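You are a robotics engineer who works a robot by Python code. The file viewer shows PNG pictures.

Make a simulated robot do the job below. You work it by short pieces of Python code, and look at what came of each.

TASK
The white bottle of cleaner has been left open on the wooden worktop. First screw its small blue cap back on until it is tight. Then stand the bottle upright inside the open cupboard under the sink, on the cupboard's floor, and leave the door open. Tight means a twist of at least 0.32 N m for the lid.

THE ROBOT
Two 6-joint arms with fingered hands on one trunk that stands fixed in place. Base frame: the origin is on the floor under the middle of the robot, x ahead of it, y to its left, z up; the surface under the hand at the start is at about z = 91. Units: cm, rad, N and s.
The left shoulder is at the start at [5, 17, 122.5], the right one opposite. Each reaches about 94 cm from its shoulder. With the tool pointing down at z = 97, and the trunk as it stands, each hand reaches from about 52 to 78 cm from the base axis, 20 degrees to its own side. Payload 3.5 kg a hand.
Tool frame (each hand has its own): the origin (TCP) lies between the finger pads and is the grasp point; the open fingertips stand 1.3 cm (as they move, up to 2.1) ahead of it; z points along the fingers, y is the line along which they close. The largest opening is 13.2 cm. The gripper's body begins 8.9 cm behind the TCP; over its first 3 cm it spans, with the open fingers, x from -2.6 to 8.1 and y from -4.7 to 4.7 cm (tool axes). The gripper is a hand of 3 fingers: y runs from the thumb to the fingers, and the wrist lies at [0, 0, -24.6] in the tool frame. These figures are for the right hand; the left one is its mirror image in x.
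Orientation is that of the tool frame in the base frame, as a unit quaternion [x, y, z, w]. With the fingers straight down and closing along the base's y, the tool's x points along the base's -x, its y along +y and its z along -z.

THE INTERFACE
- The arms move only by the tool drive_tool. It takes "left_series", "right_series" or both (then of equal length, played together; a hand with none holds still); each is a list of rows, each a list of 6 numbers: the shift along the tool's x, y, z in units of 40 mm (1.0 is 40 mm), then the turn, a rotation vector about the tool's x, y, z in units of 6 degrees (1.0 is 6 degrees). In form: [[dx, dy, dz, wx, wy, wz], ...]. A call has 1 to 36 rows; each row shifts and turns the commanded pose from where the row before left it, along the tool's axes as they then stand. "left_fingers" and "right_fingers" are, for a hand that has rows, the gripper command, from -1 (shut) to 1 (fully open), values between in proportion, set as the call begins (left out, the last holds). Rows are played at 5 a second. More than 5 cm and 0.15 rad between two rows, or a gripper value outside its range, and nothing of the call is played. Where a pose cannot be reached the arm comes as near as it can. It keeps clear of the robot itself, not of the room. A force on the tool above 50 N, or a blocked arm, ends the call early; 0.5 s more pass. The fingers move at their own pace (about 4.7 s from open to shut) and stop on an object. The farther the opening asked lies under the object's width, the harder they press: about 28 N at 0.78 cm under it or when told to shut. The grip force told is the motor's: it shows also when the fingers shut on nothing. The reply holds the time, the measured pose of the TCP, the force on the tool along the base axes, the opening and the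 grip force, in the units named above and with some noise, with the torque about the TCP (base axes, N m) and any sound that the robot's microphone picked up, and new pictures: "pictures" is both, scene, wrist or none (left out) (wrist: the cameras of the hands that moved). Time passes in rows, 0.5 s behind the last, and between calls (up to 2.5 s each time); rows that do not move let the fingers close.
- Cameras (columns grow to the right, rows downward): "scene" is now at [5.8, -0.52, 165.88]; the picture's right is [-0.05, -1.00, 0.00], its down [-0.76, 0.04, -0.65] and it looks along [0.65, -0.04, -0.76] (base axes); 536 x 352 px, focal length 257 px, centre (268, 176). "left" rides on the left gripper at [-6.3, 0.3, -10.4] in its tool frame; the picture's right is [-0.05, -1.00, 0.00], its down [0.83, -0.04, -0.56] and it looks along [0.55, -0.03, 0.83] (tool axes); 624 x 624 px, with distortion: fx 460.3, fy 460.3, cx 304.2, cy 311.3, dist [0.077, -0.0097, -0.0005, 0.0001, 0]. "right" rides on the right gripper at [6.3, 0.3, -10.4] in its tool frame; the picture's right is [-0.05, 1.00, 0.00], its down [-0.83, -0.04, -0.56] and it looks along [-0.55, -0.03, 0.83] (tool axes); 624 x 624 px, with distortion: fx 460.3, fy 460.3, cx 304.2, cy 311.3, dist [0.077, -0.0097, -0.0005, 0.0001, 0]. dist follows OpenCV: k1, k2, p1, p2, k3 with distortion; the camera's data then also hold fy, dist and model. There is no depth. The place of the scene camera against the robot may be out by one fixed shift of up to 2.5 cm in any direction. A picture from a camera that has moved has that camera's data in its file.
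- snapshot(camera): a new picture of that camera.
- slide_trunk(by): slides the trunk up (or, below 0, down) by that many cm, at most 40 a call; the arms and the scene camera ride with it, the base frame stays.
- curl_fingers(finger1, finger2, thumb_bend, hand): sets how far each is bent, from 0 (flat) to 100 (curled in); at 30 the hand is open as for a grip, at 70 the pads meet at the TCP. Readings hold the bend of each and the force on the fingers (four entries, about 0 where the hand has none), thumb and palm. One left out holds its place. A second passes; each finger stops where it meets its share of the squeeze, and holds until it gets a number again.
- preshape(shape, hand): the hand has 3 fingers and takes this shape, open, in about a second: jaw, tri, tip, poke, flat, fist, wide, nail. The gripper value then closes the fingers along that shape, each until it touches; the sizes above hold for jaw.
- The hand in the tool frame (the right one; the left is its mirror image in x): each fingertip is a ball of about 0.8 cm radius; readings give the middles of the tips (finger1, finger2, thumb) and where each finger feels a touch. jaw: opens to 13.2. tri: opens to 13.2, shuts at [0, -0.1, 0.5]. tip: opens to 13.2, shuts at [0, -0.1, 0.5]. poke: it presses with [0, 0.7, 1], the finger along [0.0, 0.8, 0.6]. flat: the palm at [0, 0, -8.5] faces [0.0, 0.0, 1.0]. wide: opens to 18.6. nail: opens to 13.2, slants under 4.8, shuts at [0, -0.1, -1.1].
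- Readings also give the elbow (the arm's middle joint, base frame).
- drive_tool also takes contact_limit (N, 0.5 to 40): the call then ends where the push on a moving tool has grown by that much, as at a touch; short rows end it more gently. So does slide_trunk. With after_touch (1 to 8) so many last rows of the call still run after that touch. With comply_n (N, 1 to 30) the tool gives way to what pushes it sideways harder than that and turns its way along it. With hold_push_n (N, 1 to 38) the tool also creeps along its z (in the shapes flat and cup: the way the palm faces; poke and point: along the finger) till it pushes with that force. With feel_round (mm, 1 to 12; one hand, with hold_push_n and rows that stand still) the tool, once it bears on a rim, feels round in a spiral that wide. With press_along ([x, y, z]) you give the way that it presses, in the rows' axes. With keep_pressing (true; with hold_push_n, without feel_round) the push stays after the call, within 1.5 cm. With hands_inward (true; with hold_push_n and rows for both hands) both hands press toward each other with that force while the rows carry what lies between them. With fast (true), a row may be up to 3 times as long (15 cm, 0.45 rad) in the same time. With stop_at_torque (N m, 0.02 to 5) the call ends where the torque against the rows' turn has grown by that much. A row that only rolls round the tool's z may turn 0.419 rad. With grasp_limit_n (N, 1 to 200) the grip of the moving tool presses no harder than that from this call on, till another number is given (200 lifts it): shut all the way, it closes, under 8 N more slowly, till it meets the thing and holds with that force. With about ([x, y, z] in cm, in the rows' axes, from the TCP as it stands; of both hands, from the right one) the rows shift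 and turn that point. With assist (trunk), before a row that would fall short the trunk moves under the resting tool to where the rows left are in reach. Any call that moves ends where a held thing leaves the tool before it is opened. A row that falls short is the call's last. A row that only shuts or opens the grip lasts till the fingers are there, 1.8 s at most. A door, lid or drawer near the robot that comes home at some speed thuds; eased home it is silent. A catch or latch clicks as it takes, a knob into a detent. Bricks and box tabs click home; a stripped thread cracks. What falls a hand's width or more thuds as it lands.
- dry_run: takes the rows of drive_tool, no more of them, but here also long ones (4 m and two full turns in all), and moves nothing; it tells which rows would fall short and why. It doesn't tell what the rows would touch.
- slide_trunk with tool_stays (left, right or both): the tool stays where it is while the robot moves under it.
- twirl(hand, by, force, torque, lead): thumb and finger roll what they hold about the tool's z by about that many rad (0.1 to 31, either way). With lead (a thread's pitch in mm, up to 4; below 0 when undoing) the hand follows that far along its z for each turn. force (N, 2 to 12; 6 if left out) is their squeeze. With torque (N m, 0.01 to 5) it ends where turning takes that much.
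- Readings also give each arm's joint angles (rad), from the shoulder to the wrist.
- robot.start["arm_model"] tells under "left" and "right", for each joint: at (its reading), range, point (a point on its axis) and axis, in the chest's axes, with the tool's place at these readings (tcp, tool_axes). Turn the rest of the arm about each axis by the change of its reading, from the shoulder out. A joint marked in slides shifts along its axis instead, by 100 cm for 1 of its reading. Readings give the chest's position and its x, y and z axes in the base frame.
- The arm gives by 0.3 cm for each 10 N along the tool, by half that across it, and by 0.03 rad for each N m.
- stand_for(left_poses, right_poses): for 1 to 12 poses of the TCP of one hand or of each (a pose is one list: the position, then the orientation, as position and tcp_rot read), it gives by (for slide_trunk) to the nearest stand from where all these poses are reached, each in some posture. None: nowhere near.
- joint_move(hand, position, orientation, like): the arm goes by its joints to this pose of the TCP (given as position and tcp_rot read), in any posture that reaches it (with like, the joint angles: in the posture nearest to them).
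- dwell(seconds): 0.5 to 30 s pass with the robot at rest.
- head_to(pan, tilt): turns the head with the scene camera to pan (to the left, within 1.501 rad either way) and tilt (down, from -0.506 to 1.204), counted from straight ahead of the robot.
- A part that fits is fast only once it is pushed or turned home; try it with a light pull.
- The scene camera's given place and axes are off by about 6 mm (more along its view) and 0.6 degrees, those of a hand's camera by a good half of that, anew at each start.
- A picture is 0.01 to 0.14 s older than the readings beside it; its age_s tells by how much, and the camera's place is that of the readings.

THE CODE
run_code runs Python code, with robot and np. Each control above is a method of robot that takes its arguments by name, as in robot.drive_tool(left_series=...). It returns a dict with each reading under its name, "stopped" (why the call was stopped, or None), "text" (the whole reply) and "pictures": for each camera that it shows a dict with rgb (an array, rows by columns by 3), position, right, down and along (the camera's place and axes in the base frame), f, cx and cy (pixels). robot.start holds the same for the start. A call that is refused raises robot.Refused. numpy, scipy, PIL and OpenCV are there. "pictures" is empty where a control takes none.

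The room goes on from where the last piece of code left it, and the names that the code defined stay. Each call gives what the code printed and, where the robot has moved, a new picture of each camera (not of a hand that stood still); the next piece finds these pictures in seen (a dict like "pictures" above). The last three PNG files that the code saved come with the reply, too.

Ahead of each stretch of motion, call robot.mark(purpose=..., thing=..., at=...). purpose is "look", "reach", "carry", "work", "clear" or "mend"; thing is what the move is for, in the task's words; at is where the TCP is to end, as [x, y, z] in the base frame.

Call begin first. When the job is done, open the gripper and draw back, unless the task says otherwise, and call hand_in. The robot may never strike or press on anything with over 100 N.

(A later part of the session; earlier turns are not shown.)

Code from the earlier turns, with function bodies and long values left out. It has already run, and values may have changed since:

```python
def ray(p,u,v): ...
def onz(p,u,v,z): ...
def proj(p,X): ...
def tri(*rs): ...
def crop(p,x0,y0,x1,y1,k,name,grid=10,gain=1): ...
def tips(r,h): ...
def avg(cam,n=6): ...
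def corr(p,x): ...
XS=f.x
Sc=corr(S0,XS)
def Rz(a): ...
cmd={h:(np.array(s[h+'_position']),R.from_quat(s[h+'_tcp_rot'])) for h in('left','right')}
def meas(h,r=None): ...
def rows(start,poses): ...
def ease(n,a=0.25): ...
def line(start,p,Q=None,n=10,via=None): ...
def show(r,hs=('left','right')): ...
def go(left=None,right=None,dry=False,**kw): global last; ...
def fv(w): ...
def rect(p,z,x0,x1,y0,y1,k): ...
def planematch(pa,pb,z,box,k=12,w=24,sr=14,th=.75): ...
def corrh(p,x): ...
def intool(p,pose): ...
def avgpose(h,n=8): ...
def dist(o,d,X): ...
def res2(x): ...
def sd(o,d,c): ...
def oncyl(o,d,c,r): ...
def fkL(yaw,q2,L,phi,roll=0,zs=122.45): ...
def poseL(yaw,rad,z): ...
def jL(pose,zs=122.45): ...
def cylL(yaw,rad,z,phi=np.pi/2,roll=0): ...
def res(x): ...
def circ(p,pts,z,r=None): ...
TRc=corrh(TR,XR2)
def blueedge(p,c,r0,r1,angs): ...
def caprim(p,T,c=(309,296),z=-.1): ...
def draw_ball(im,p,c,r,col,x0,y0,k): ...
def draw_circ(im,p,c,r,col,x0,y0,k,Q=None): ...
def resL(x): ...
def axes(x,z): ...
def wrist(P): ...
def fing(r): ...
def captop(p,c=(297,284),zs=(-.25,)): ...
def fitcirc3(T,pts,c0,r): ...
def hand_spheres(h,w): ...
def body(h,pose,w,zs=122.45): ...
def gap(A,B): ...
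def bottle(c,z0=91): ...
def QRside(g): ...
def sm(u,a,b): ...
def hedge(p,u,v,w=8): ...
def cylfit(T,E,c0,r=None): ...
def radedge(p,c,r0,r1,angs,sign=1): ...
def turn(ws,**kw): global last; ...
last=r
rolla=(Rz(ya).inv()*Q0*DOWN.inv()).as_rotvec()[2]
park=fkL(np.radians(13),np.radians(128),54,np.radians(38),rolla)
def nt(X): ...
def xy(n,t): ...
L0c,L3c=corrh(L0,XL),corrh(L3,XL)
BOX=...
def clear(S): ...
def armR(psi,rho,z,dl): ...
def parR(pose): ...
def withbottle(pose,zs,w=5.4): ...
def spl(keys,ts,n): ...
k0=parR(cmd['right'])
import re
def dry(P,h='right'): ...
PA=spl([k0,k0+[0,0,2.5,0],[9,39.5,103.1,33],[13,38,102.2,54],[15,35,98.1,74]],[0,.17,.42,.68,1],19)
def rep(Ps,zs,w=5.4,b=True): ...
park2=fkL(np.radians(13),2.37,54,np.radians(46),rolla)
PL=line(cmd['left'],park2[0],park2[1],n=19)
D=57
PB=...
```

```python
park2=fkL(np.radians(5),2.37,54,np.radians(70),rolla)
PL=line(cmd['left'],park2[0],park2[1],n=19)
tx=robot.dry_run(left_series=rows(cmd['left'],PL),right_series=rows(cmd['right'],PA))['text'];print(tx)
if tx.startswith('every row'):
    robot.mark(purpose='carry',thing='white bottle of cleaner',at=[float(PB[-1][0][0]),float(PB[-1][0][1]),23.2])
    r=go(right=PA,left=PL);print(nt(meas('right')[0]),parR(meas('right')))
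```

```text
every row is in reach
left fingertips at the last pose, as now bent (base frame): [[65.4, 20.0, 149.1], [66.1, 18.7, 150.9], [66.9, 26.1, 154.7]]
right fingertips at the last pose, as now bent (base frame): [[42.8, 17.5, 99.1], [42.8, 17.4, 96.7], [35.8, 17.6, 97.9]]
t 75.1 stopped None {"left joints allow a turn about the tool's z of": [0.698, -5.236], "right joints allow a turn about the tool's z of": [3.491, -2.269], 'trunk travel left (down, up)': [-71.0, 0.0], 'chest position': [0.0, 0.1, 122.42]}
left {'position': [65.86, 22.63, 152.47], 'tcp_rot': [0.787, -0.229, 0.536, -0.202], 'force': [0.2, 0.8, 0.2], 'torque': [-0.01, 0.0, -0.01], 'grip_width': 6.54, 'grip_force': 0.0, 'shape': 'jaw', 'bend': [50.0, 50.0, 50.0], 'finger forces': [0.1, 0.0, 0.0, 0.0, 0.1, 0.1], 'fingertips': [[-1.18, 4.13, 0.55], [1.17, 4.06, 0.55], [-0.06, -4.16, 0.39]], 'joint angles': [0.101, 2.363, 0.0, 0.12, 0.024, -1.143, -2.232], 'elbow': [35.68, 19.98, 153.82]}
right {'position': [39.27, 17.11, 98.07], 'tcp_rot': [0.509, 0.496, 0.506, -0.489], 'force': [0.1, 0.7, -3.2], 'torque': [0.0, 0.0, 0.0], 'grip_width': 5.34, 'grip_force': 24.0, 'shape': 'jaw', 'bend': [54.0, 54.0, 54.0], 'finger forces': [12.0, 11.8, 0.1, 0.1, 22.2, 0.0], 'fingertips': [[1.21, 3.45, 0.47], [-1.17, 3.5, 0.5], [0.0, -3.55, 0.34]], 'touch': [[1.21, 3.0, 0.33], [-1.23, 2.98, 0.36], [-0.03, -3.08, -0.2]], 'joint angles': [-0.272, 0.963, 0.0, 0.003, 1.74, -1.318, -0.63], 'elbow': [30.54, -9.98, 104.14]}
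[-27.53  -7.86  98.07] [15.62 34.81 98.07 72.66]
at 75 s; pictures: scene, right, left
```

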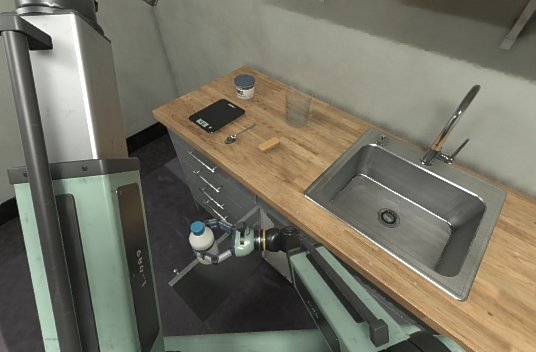

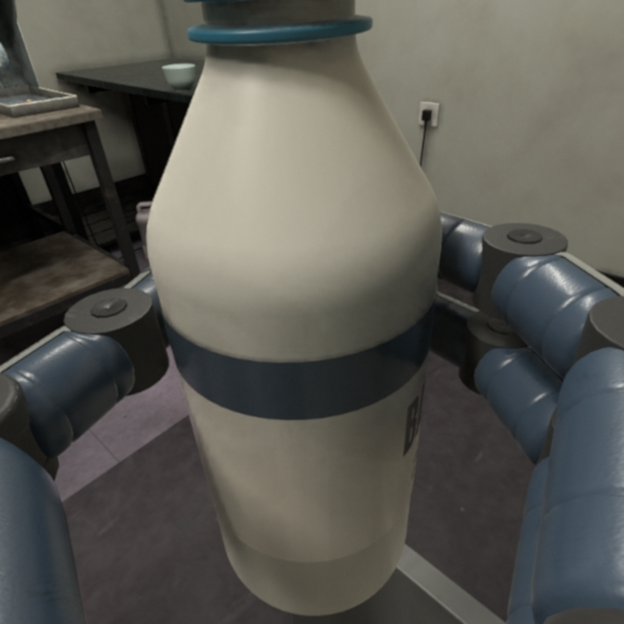

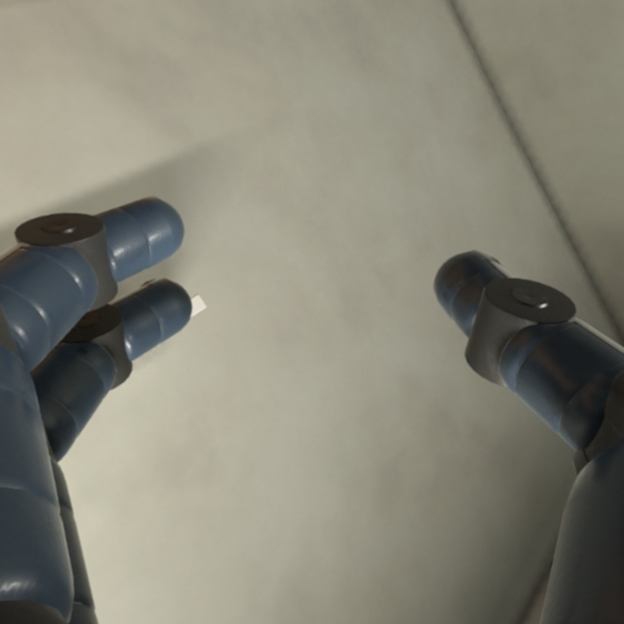

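```python
def slide(by,**kw):
    global last
    z0=last['chest position'][2];r=robot.slide_trunk(by=by,**kw);last=r;dz=r['chest position'][2]-z0
    for h in cmd:cmd[h]=(cmd[h][0]+[0,0,dz],cmd[h][1])
    show(r);return r
r=slide(-30)
S20=avg('scene',4);crop(S20,130,90,430,352,4,'a.png',grid=20,gain=1.4)
```

```text
t 78.9 stopped None {'trunk travel left (down, up)': [-41.0, 30.0], 'chest position': [0.07, -0.01, 92.48]}
left {'position': [65.86, 22.65, 122.67], 'tcp_rot': [0.787, -0.229, 0.536, -0.202], 'force': [0.0, 0.9, 0.1], 'torque': [-0.03, -0.02, 0.0], 'grip_width': 6.54, 'grip_force': 0.0, 'shape': 'jaw', 'bend': [50.0, 50.0, 50.0], 'finger forces': [0.1, 0.1, 0.1, 0.1, 0.1, 0.0], 'fingertips': [[-1.18, 4.13, 0.55], [1.17, 4.06, 0.55], [-0.06, -4.16, 0.39]], 'joint angles': [0.101, 2.363, 0.0, 0.122, 0.026, -1.143, -2.232], 'elbow': [35.81, 20.03, 123.64]}
right {'position': [39.25, 17.12, 68.04], 'tcp_rot': [0.51, 0.495, 0.507, -0.489], 'force': [-0.3, 0.2, -1.4], 'torque': [0.02, 0.03, 0.0], 'grip_width': 5.34, 'grip_force': 24.5, 'shape': 'jaw', 'bend': [54.0, 54.0, 54.0], 'finger forces': [12.0, 11.8, 0.0, 0.1, 22.0, 0.1], 'fingertips': [[1.21, 3.45, 0.47], [-1.17, 3.5, 0.5], [0.0, -3.55, 0.34]], 'touch': [[1.21, 2.99, 0.35], [-1.17, 2.96, 0.36], [-0.08, -3.1, -0.21]], 'joint angles': [-0.274, 0.963, 0.0, 0.003, 1.74, -1.316, -0.63], 'elbow': [30.9, -9.92, 74.11]}
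at 79 s; pictures: scene, right, left, a.png
```

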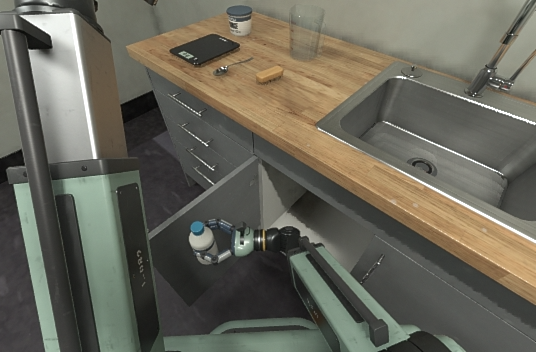

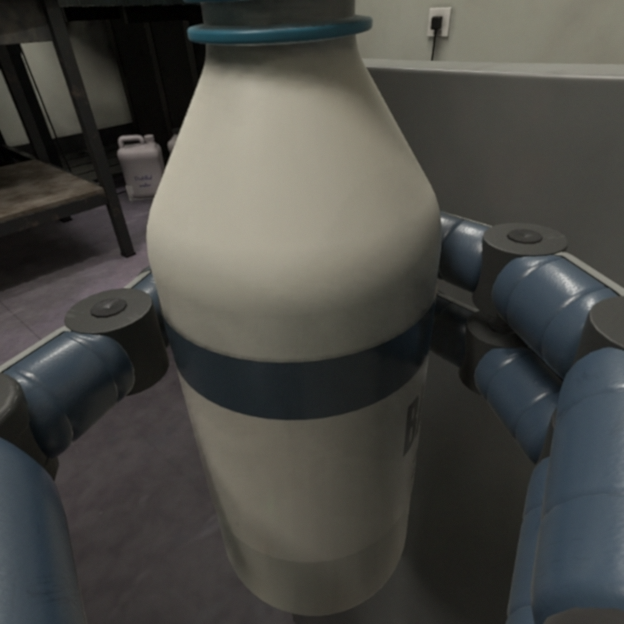

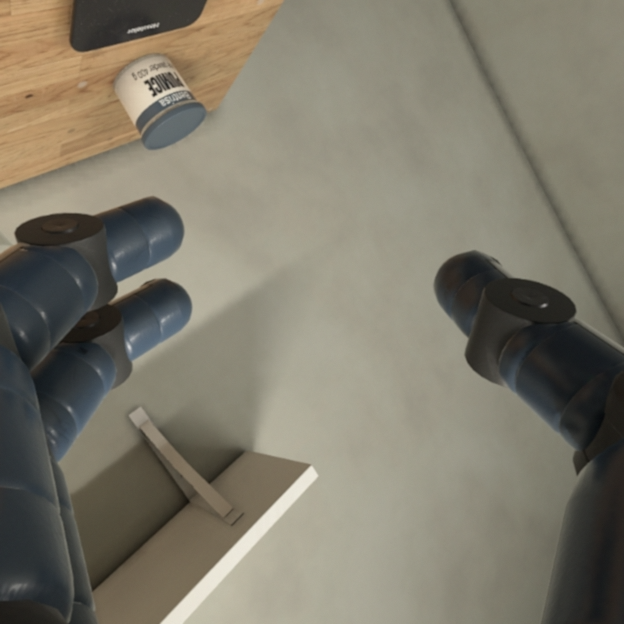

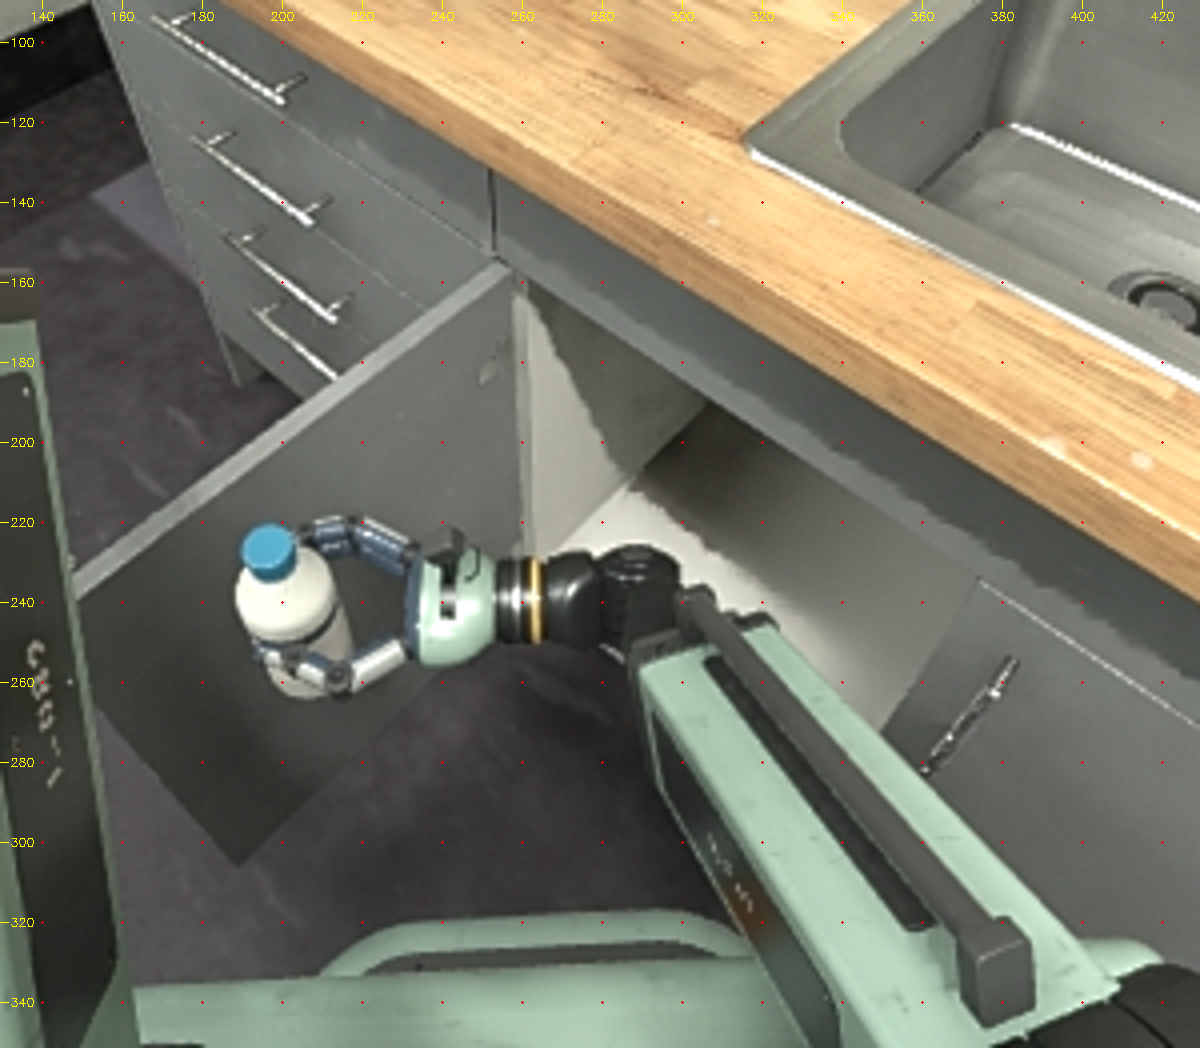

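```python
S20c=corr(S20,XS)
for nm,a,b in[('doorbot',(202.5,321.5),(189,306)),('handle top',(355,289),(383,254)),('door2 top',(348,275),(374.5,234)),('hinge',(259.5,207),(257.5,158))]:
    X,e=tri(ray(Sc,*a),ray(S20c,*b));print(nm,nt(X),e)
for z in(12,14,16):print(z,nt(onz(S20c,275,222,z)),nt(onz(S20c,305,191,z)),nt(onz(Sc,289,230,z)))
print('base front',onz(S20c,270,317,27),onz(S20c,270,317,24))
r=slide(-26)
S21=avg('scene',4);crop(S21,130,60,430,352,4,'a.png',grid=20,gain=1.5)
```

```text
doorbot [-40.07  -0.33  15.92] [0.06, 0.06]
handle top [  4.02 -47.91  66.81] [0.08, 0.08]
door2 top [  3.94 -43.39  72.66] [0.11, 0.11]
hinge [ 4.08 -0.09 71.68] [0.06, 0.06]
12 [16.76  1.01 12.  ] [44.81  1.73 12.  ] [32.27  1.23 12.  ]
14 [15.84  0.28 14.  ] [43.43  0.98 14.  ] [31.33  0.64 14.  ]
16 [14.92 -0.46 16.  ] [42.05  0.24 16.  ] [30.39  0.04 16.  ]
base front [27.59 -2.41 27.  ] [28.22 -2.48 24.  ]
t 82.3 stopped None {'trunk travel left (down, up)': [-15.0, 56.0], 'chest position': [0.04, 0.08, 66.31]}
left {'position': [65.93, 22.62, 96.64], 'tcp_rot': [0.787, -0.229, 0.536, -0.202], 'force': [-0.4, -0.7, 0.3], 'torque': [-0.01, -0.01, 0.06], 'grip_width': 6.54, 'grip_force': 0.1, 'shape': 'jaw', 'bend': [50.0, 50.0, 50.0], 'finger forces': [0.0, 0.0, 0.0, 0.0, 0.1, 0.0], 'fingertips': [[-1.18, 4.13, 0.55], [1.17, 4.06, 0.55], [-0.06, -4.16, 0.39]], 'joint angles': [0.101, 2.365, 0.0, 0.122, 0.024, -1.145, -2.232], 'elbow': [35.82, 19.97, 98.25]}
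right {'position': [39.24, 17.1, 42.16], 'tcp_rot': [0.51, 0.495, 0.507, -0.489], 'force': [-0.8, 0.4, -2.1], 'torque': [0.02, 0.01, 0.01], 'grip_width': 5.34, 'grip_force': 23.3, 'shape': 'jaw', 'bend': [54.0, 54.0, 54.0], 'finger forces': [12.0, 11.8, 0.1, 0.0, 22.1, 0.0], 'fingertips': [[1.21, 3.45, 0.47], [-1.17, 3.5, 0.5], [0.0, -3.55, 0.34]], 'touch': [[1.25, 3.05, 0.41], [-1.17, 2.98, 0.42], [0.02, -3.1, -0.16]], 'joint angles': [-0.274, 0.967, 0.0, 0.002, 1.74, -1.314, -0.627], 'elbow': [30.69, -9.54, 48.22]}
at 82 s; pictures: scene, right, left, a.png
```

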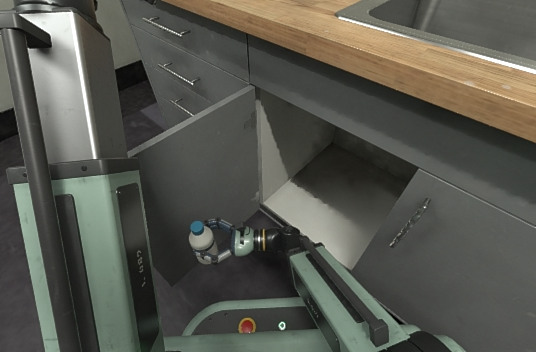

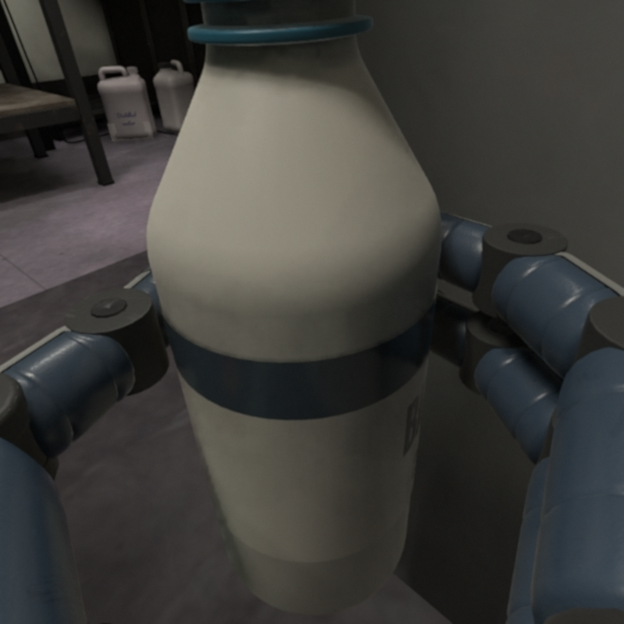

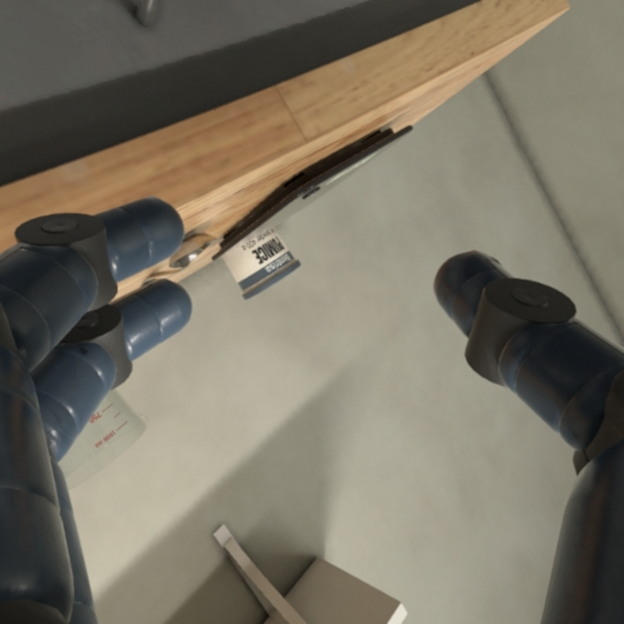

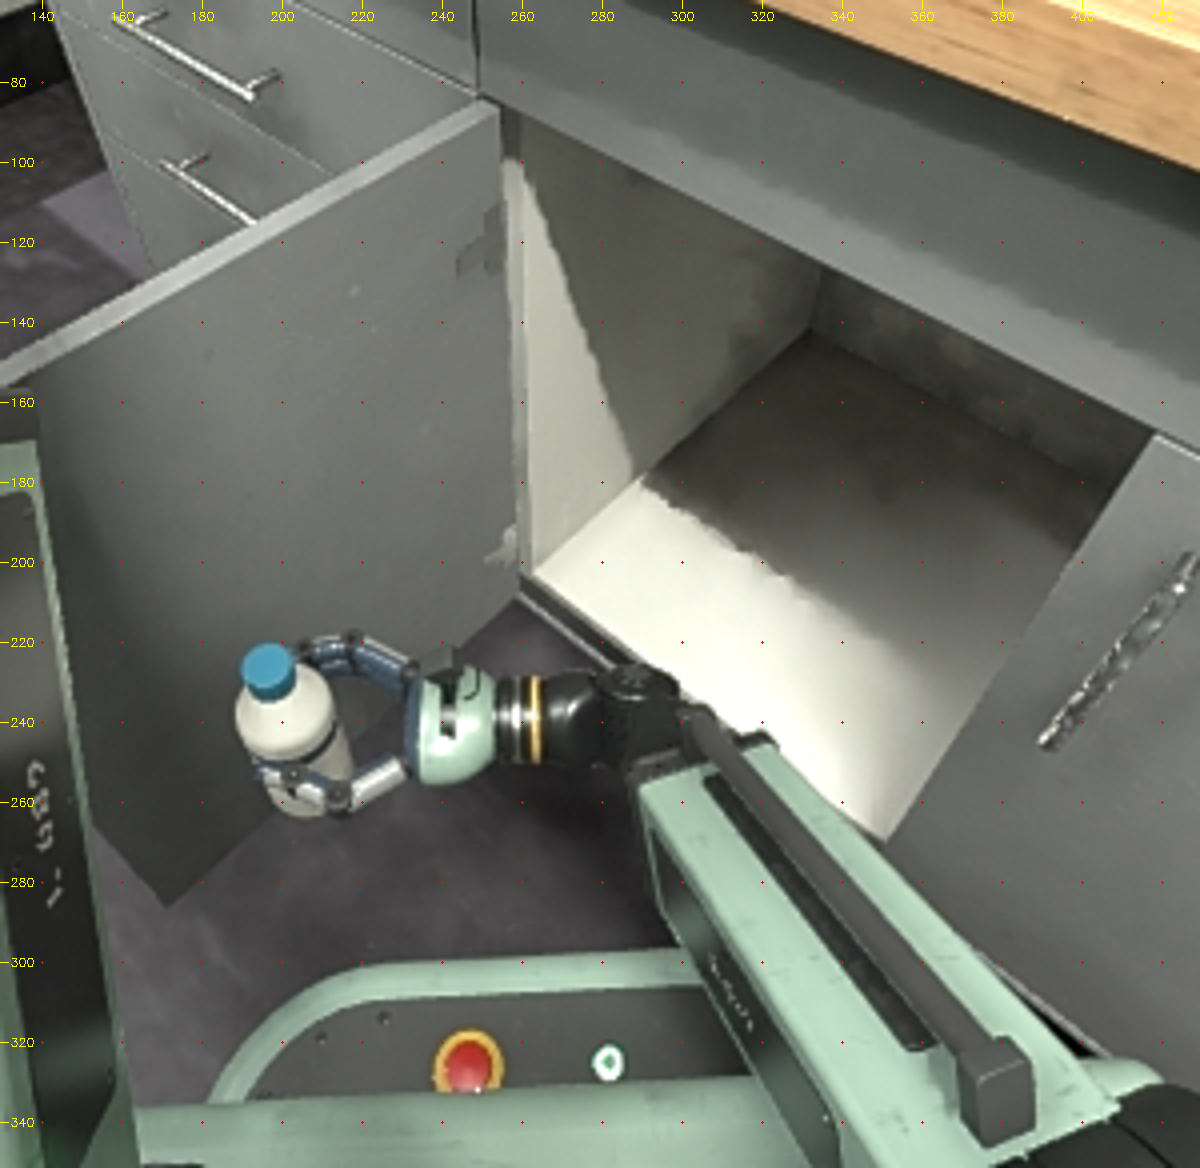

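```python
S21c=corr(S21,XS);print(S20['position'],S21['position'])
for nm,rs in[('doorbot',[(Sc,202.5,321.5),(S20c,189,306),(S21c,171.5,286.5)]),('floor corner',[(Sc,263.5,257),(S21c,263,203)]),('door2 top',[(Sc,348,275),(S20c,374.5,234),(S21c,418.5,168)]),('estop',[(L0c,396,238),(S21c,246.5,326)])]:
    X,e=tri(*[ray(*a) for a in rs]);print(nm,X,nt(X),e)
for z in(14,16,18,20):
    print(z,'front',nt(onz(S21c,263,203,z))[:2],nt(onz(S21c,290,223.5,z))[:2],nt(onz(S21c,351,270,z))[:2],'|',nt(onz(Sc,263,257,z))[:2],nt(onz(Sc,323,311,z))[:2],nt(onz(L0c,510,74,z))[:2],nt(onz(L3c,457,452,z))[:2],'back',nt(onz(S21c,332,142,z))[:2])
crop(S21,240,170,320,240,12,'a.png',gain=1.5)
```

```text
[  5.76  -0.49 135.93] [  5.75  -0.5  109.81]
doorbot [35.8  31.51 15.27] [-40.17  -0.13  15.27] [0.16, 0.05, 0.19]
floor corner [68.01 -1.27 17.2 ] [ 5.78 -0.54 17.2 ] [0.1, 0.1]
door2 top [ 36.48 -30.3   72.54] [  4.01 -43.36  72.54] [0.14, 0.08, 0.07]
estop [20.46  4.83 25.6 ] [-32.16 -29.84  25.6 ] [0.09, 0.09]
14 front [7.45 0.92] [  7.49 -14.45] [  7.51 -43.38] | [6.49 0.71] [  6.2  -43.17] [  6.4  -20.62] [  6.56 -13.99] back [62.39  0.57]
16 front [ 6.45 -0.04] [  6.49 -15.08] [  6.51 -43.39] | [5.88 0.12] [  5.59 -43.19] [  6.   -19.91] [  6.27 -13.5 ] back [60.23 -0.38]
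18 front [ 5.45 -0.99] [  5.49 -15.71] [  5.51 -43.41] | [ 5.27 -0.48] [  4.98 -43.2 ] [  5.59 -19.2 ] [  5.97 -13.02] back [58.07 -1.32]
20 front [ 4.45 -1.95] [  4.49 -16.34] [  4.51 -43.42] | [ 4.65 -1.08] [  4.37 -43.21] [  5.19 -18.48] [  5.67 -12.54] back [55.9  -2.27]
at 82 s; pictures: a.png
```

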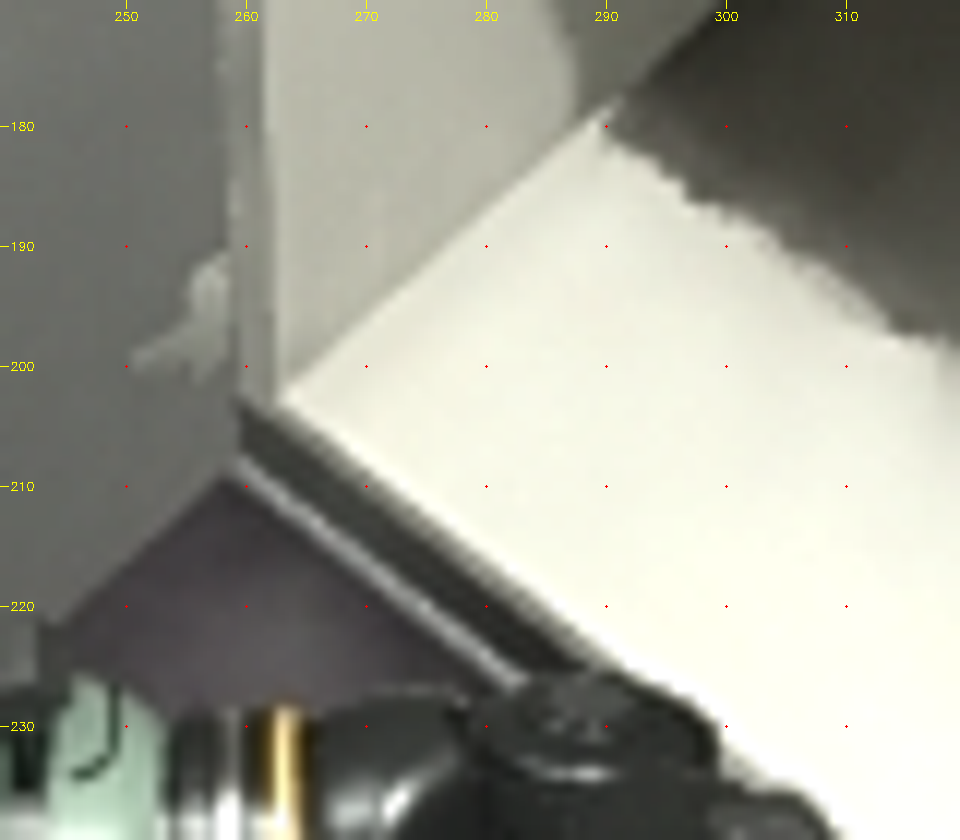

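```python
BOX['floor']=((5.8,-90,0),(65,0,17));BOX['door2']=((4,-90,10),(6.5,-43.3,72));BOX['drawers']=((4,-.5,0),(65,80,87))
zs=last['chest position'][2];k1=parR(cmd['right']);z1=k1[2];print(k1,zs)
PB=spl([k1,[3,35,z1,70],[-4,35.3,z1-.2,50],[-7.7,38,z1-2,30],[-9.6,43.5,z1-5,15.5]],[0,.22,.48,.74,1],22)
rep(PB[::3],zs);tx=dry(PB);print(tx)
if tx.startswith('every row'):
    robot.mark(purpose='carry',thing='white bottle of cleaner',at=[float(PB[-1][0][0]),float(PB[-1][0][1]),26.0])
    r=go(right=PB);print(nt(meas('right')[0]),parR(meas('right')))
```

```text
[15.   35.   41.99 74.  ] 66.31
[-26.88  -8.1   41.99] psi 14 L 42.6 q2 0.96 {'door': 4.3, 'base': 6.6}
[-20.33  -8.2   41.99] psi 7 L 42.6 q2 0.96 {'door': 4.9}
[-12.67  -8.26  41.98] psi 1 L 42.6 q2 0.96 {'door': 5.5, 'door2': 7.8, 'handle2': 6.5}
[-3.25 -8.14 41.83] psi -3 L 42.9 q2 0.96 {'door': 5.5, 'drawers': 7.0, 'door2': 5.9, 'handle2': 4.8}
[ 5.32 -9.2  41.15] psi -6 L 44.1 q2 0.96 {'door': 6.5, 'drawers': 6.0, 'door2': 4.4, 'handle2': 3.7}
[ 13.28 -10.6   39.75] psi -8 L 46.7 q2 0.97 {'drawers': 7.3, 'door2': 3.4, 'handle2': 3.0}
[ 20.35 -11.65  37.96] psi -9 L 50.4 q2 0.97 {'drawers': 7.9, 'door2': 2.6, 'handle2': 2.4}
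[ 23.35 -11.81  36.99] psi -10 L 52.5 q2 0.98 {'drawers': 7.8, 'door2': 2.4, 'handle2': 2.2}
every row is in reach
t 83.9 stopped None {'right hand out of reach, approached as far as the arm can': 'row 5 (row 5: joint 3 at its end (1 is at the shoulder); short by 0.8 cm and 0.035 rad)', "right joints allow a turn about the tool's z of": [3.491, -2.269], 'trunk travel left (down, up)': [-15.0, 56.0], 'chest position': [0.04, 0.07, 66.31]}
right {'position': [45.3, 10.46, 42.22], 'tcp_rot': [0.555, 0.439, 0.556, -0.436], 'force': [0.1, 0.1, -1.8], 'torque': [0.03, 0.0, -0.01], 'grip_width': 5.34, 'grip_force': 23.7, 'shape': 'jaw', 'bend': [54.0, 54.0, 54.0], 'finger forces': [11.9, 11.7, 0.1, 0.1, 22.1, 0.0], 'fingertips': [[1.21, 3.45, 0.47], [-1.17, 3.5, 0.5], [0.0, -3.55, 0.34]], 'touch': [[1.17, 3.03, 0.4], [-1.23, 3.04, 0.43], [0.07, -3.06, -0.18]], 'joint angles': [-0.101, 0.965, 0.0, 0.003, 1.766, -1.295, -0.635], 'elbow': [31.48, -14.03, 47.86]}
[-18.57  -8.3   42.22] [ 5.62 34.68 42.22 70.82]
at 84 s; pictures: scene, right
```

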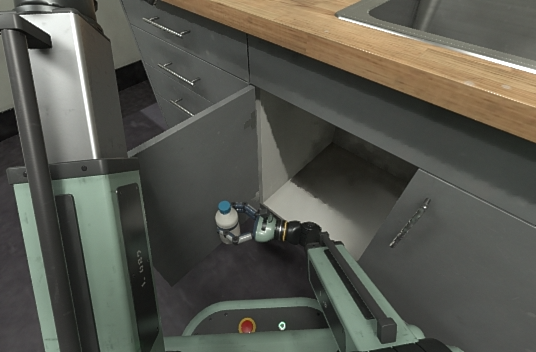

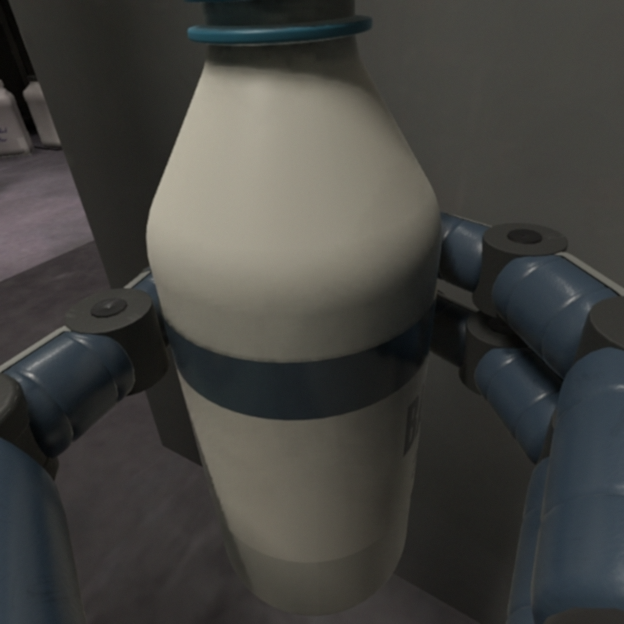

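```python
cmd['right']=meas('right');k1=parR(cmd['right']);z1=42.0
tx=robot.dry_run(right_series=[[0]*6])['text'];print(tx,tips(last,'right'))
PB=spl([k1,[1.5,35.7,z1-.3,66],[-4,36.3,z1-.8,48],[-7.5,38.8,z1-2.4,29],[-9.4,43.5,z1-5,15.5]],[0,.15,.42,.72,1],19)
rep(PB[::3],zs);tx=dry(PB);print(tx)
```

```text
every row is in reach
right fingertips at the last pose, as now bent (base frame): [[49.1, 10.3, 43.1], [49.1, 10.3, 40.7], [42.2, 11.9, 41.9]] [[48.76 10.11 43.44]
 [48.82 10.12 41.06]
 [41.93 11.62 42.2 ]]
[-18.15  -8.23  42.18] psi 5 L 42.3 q2 0.96 {'door': 5.2}
[-12.18  -7.43  41.68] psi 1 L 43.4 q2 0.97 {'door': 4.7, 'door2': 7.9, 'handle2': 6.7}
[-3.35 -7.32 41.36] psi -3 L 43.9 q2 0.97 {'door': 4.7, 'drawers': 6.3, 'door2': 6.3, 'handle2': 5.0}
[ 5.05 -8.36 40.76] psi -6 L 44.9 q2 0.97 {'door': 5.7, 'drawers': 5.2, 'door2': 4.7, 'handle2': 3.9}
[12.82 -9.88 39.62] psi -7 L 47.1 q2 0.97 {'drawers': 6.7, 'door2': 3.6, 'handle2': 3.2}
[ 19.74 -11.22  38.04] psi -9 L 50.3 q2 0.97 {'drawers': 7.5, 'door2': 2.8, 'handle2': 2.6}
[ 23.2  -11.63  37.  ] psi -9 L 52.5 q2 0.98 {'drawers': 7.6, 'door2': 2.5, 'handle2': 2.3}
every row is in reach
at 84 s; pictures: scene
```

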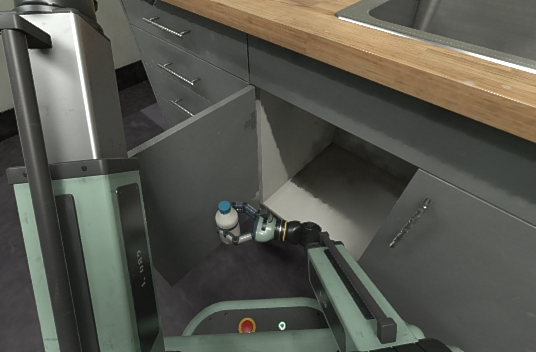

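```python
cmd['right']=(cmd['right'][0]+[.3,.2,-.33],cmd['right'][1]);k1=parR(cmd['right'])
PB=spl([k1,[1.5,35.8,z1-.4,66],[-4,36.3,z1-.9,48],[-7.5,38.8,z1-2.4,29],[-9.4,43.5,z1-5,15.5]],[0,.15,.42,.72,1],19)
r=go(right=PB);print(nt(meas('right')[0]),parR(meas('right')))
```

```text
t 88.2 stopped None {"right joints allow a turn about the tool's z of": [4.189, -1.745], 'trunk travel left (down, up)': [-15.0, 56.0], 'chest position': [0.05, 0.05, 66.31]}
right {'position': [72.42, -21.51, 36.81], 'tcp_rot': [0.706, 0.037, 0.706, -0.04], 'force': [0.1, -0.6, -2.3], 'torque': [-0.02, 0.03, 0.01], 'grip_width': 5.36, 'grip_force': 23.8, 'shape': 'jaw', 'bend': [54.0, 54.0, 54.0], 'finger forces': [11.9, 11.8, 0.0, 0.0, 22.0, 0.0], 'fingertips': [[1.21, 3.45, 0.47], [-1.17, 3.5, 0.5], [0.0, -3.55, 0.34]], 'touch': [[1.13, 3.02, 0.3], [-1.21, 3.05, 0.43], [0.02, -3.08, -0.16]], 'joint angles': [0.168, 0.974, 0.0, 0.106, 2.676, -0.651, -1.187], 'elbow': [40.02, -22.94, 42.62]}
[ 23.21 -11.73  36.81] [-9.59 43.47 36.81 15.84]
at 88 s; pictures: scene, right
```

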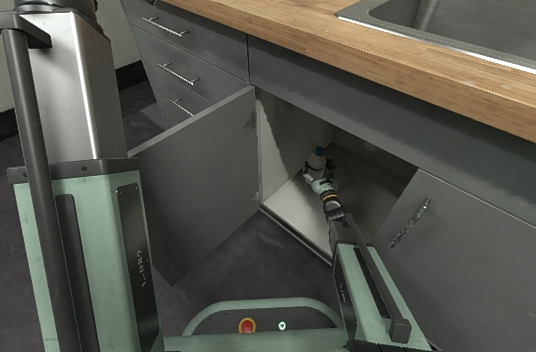

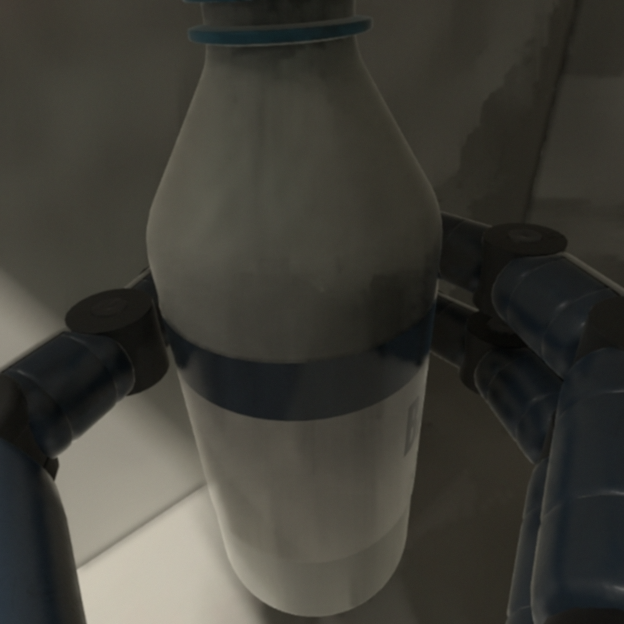

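```python
R22=avg('right',3);r22=last
r=slide(-8.5)
R23=avg('right',3);r23=last
def world(T,pose):
    q=dict(T);P,Q=pose;q['position']=P+Q.apply(T['position'])
    for k in('right','down','along'):q[k]=Q.apply(T[k])
    return q
W22,W23=world(TRc,meas('right',r22)),world(TRc,meas('right',r23))
for z in(15,16,17,18):print(z,nt(onz(W22,78,569,z)),nt(onz(W22,204,485,z)))
crop(R22,40,400,260,624,4,'a.png',grid=20,gain=1.3);crop(R23,0,200,300,624,3,'b.png',grid=20,gain=1.3)
```

```text
t 89.6 stopped None {'trunk travel left (down, up)': [-6.5, 64.5], 'chest position': [-0.1, -0.02, 58.23]}
left {'position': [65.88, 22.56, 88.12], 'tcp_rot': [0.787, -0.229, 0.536, -0.203], 'force': [-0.3, 0.2, 0.0], 'torque': [0.01, 0.0, -0.01], 'grip_width': 6.54, 'grip_force': 0.0, 'shape': 'jaw', 'bend': [50.0, 50.0, 50.0], 'finger forces': [0.0, 0.0, 0.1, 0.1, 0.0, 0.0], 'fingertips': [[-1.18, 4.13, 0.55], [1.17, 4.06, 0.55], [-0.06, -4.16, 0.39]], 'joint angles': [0.101, 2.361, 0.0, 0.12, 0.024, -1.141, -2.232], 'elbow': [35.65, 20.09, 89.62]}
right {'position': [72.39, -21.49, 28.35], 'tcp_rot': [0.706, 0.037, 0.706, -0.04], 'force': [-0.1, -0.8, -2.0], 'torque': [-0.02, -0.04, 0.0], 'grip_width': 5.36, 'grip_force': 23.8, 'shape': 'jaw', 'bend': [54.0, 54.0, 54.0], 'finger forces': [11.3, 11.9, 0.0, 0.1, 21.6, 0.0], 'fingertips': [[1.21, 3.45, 0.47], [-1.17, 3.5, 0.5], [0.0, -3.55, 0.34]], 'touch': [[1.3, 3.03, 0.42], [-1.16, 2.94, 0.39], [0.08, -3.04, -0.23]], 'joint angles': [0.168, 0.97, 0.0, 0.108, 2.679, -0.653, -1.19], 'elbow': [39.79, -22.89, 34.1]}
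15 [14.78  1.44 15.  ] [23.27  1.51 15.  ]
16 [14.86  0.67 16.  ] [23.05  0.74 16.  ]
17 [14.94 -0.09 17.  ] [22.83 -0.03 17.  ]
18 [15.03 -0.86 18.  ] [22.61 -0.8  18.  ]
at 90 s; pictures: scene, right, left, a.png, b.png
```

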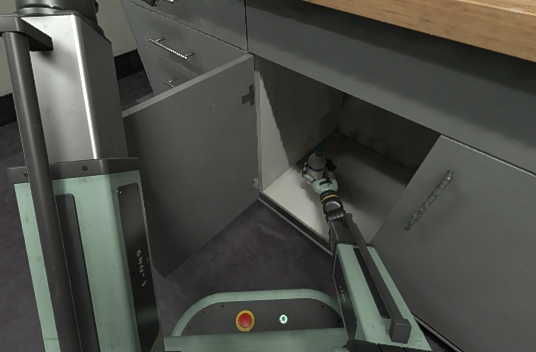

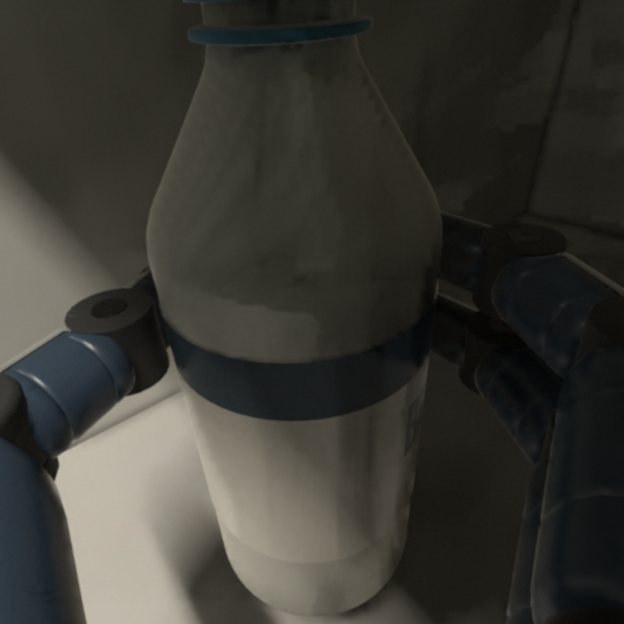

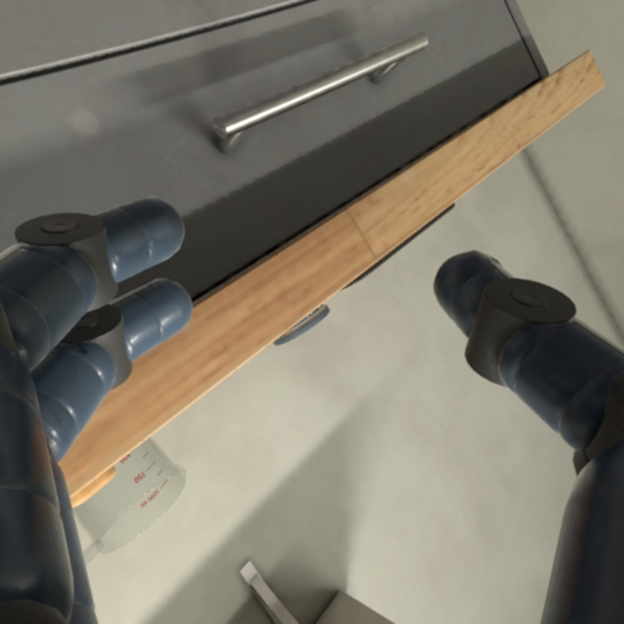

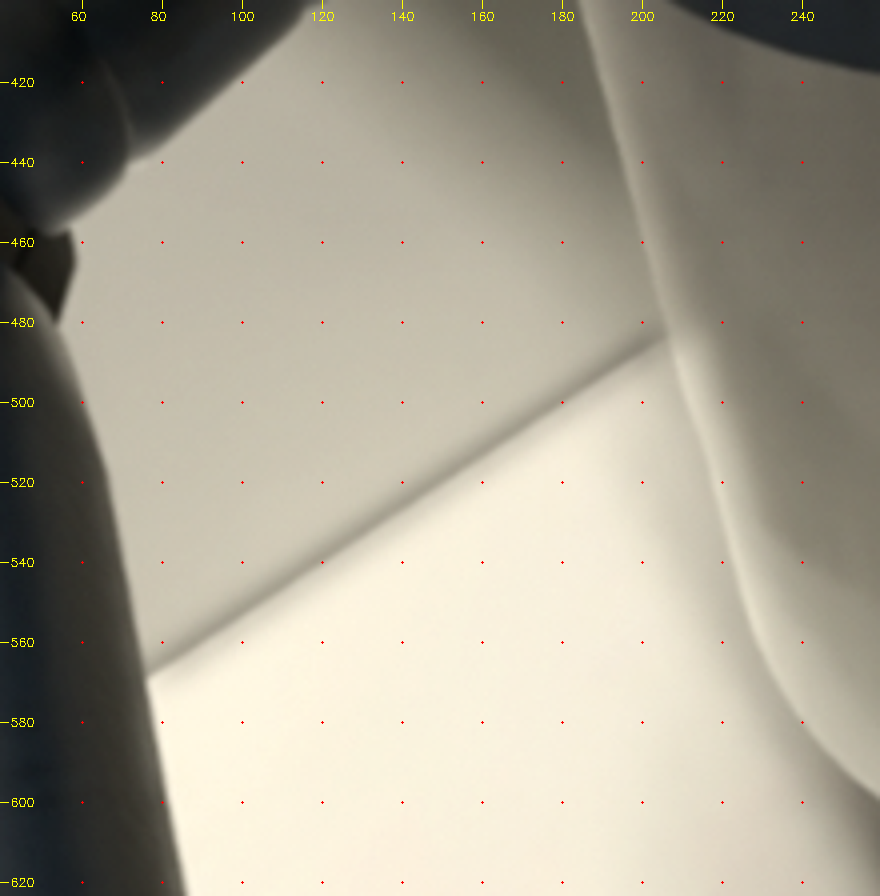

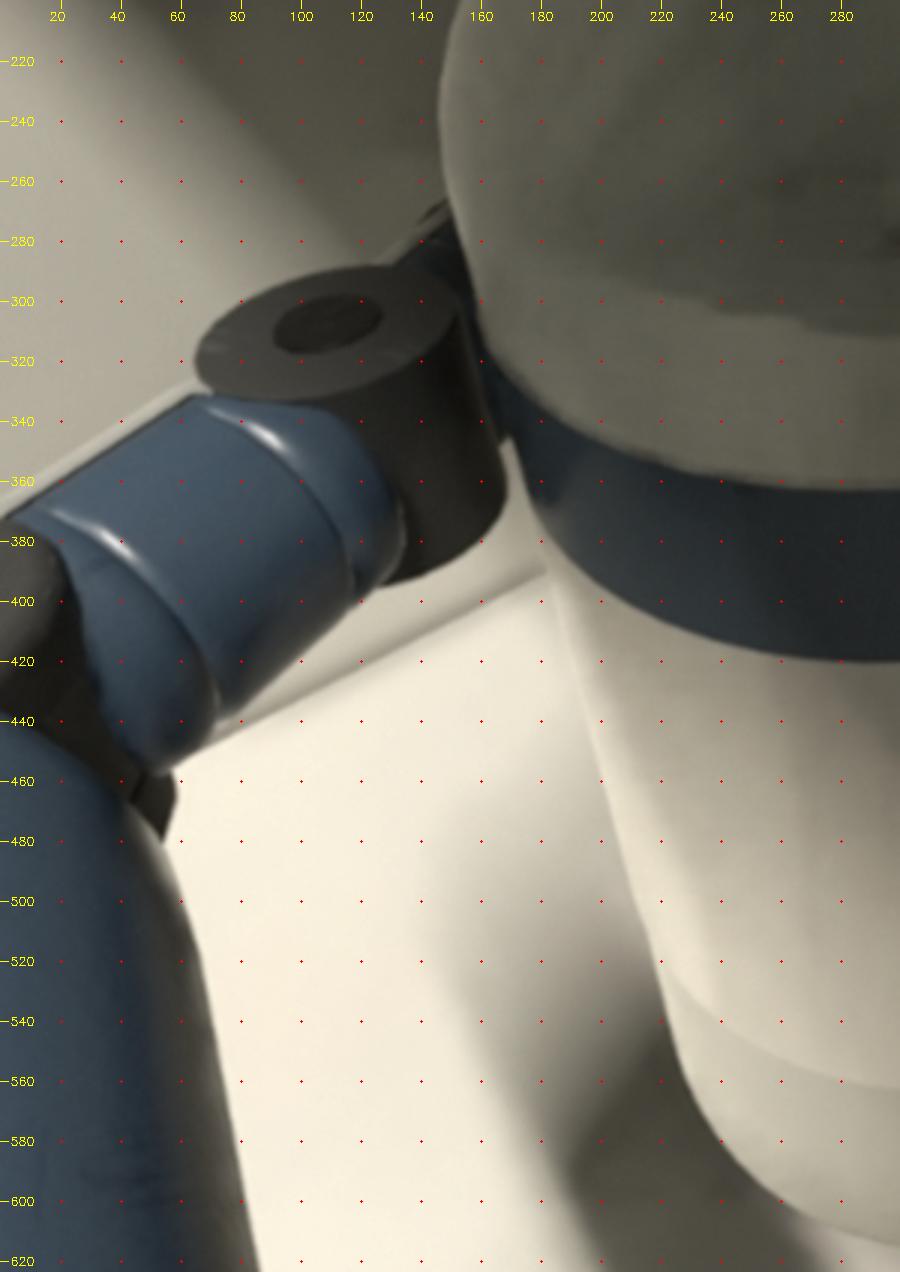

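```python
from scipy.optimize import brentq
fz=lambda z:np.mean([nt(onz(W22,*uv,z))[1] for uv in[(80,566.5),(200,486.5)]])-np.mean([nt(onz(W23,*uv,z))[1] for uv in[(80,441),(178,390)]])
ZF=brentq(fz,10,25);g=meas('right')[0][2]-9.2-ZF;print('floor',ZF,'gap',g)
p,Q=cmd['right'];a=max(g-.7,0)
ds=np.r_[a*.3,a*.7,np.arange(a,g+1.0,.14)]
P=[(p-[0,0,d],Q) for d in ds];tx=dry(P);print(tx)
if 1<g<3.2 and tx.startswith('every'):
    r=go(right=P,contact_limit=3)
```

```text
floor 16.812737224993448 gap 2.337262775006554
every row is in reach
t 92.4 stopped stopped in row 11 (right hand): the force on the tool changed by as much as was asked; the commanded pose now lies on the row's line, as far along as the tool got {"right joints allow a turn about the tool's z of": [4.189, -1.745], 'trunk travel left (down, up)': [-6.8, 64.2], 'chest position': [-0.11, -0.02, 58.23], 'stopped in row 11 (right hand)': "the force on the tool changed by as much as was asked; the commanded pose now lies on the row's line, as far along as the tool got"}
right {'position': [72.43, -21.56, 26.02], 'tcp_rot': [0.706, 0.038, 0.706, -0.039], 'force': [0.4, 1.2, -0.5], 'torque': [-0.01, 0.03, 0.0], 'grip_width': 5.36, 'grip_force': 23.9, 'shape': 'jaw', 'bend': [54.0, 54.0, 54.0], 'finger forces': [10.9, 11.9, 0.1, 0.0, 21.5, 0.0], 'fingertips': [[1.21, 3.45, 0.47], [-1.17, 3.5, 0.5], [0.0, -3.55, 0.34]], 'touch': [[1.16, 2.98, 0.34], [-1.16, 2.97, 0.35], [0.01, -3.11, -0.2]], 'joint angles': [0.168, 0.934, 0.0, 0.122, 2.695, -0.686, -1.215], 'elbow': [39.99, -22.88, 32.31]}
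at 92 s; pictures: scene, right
```

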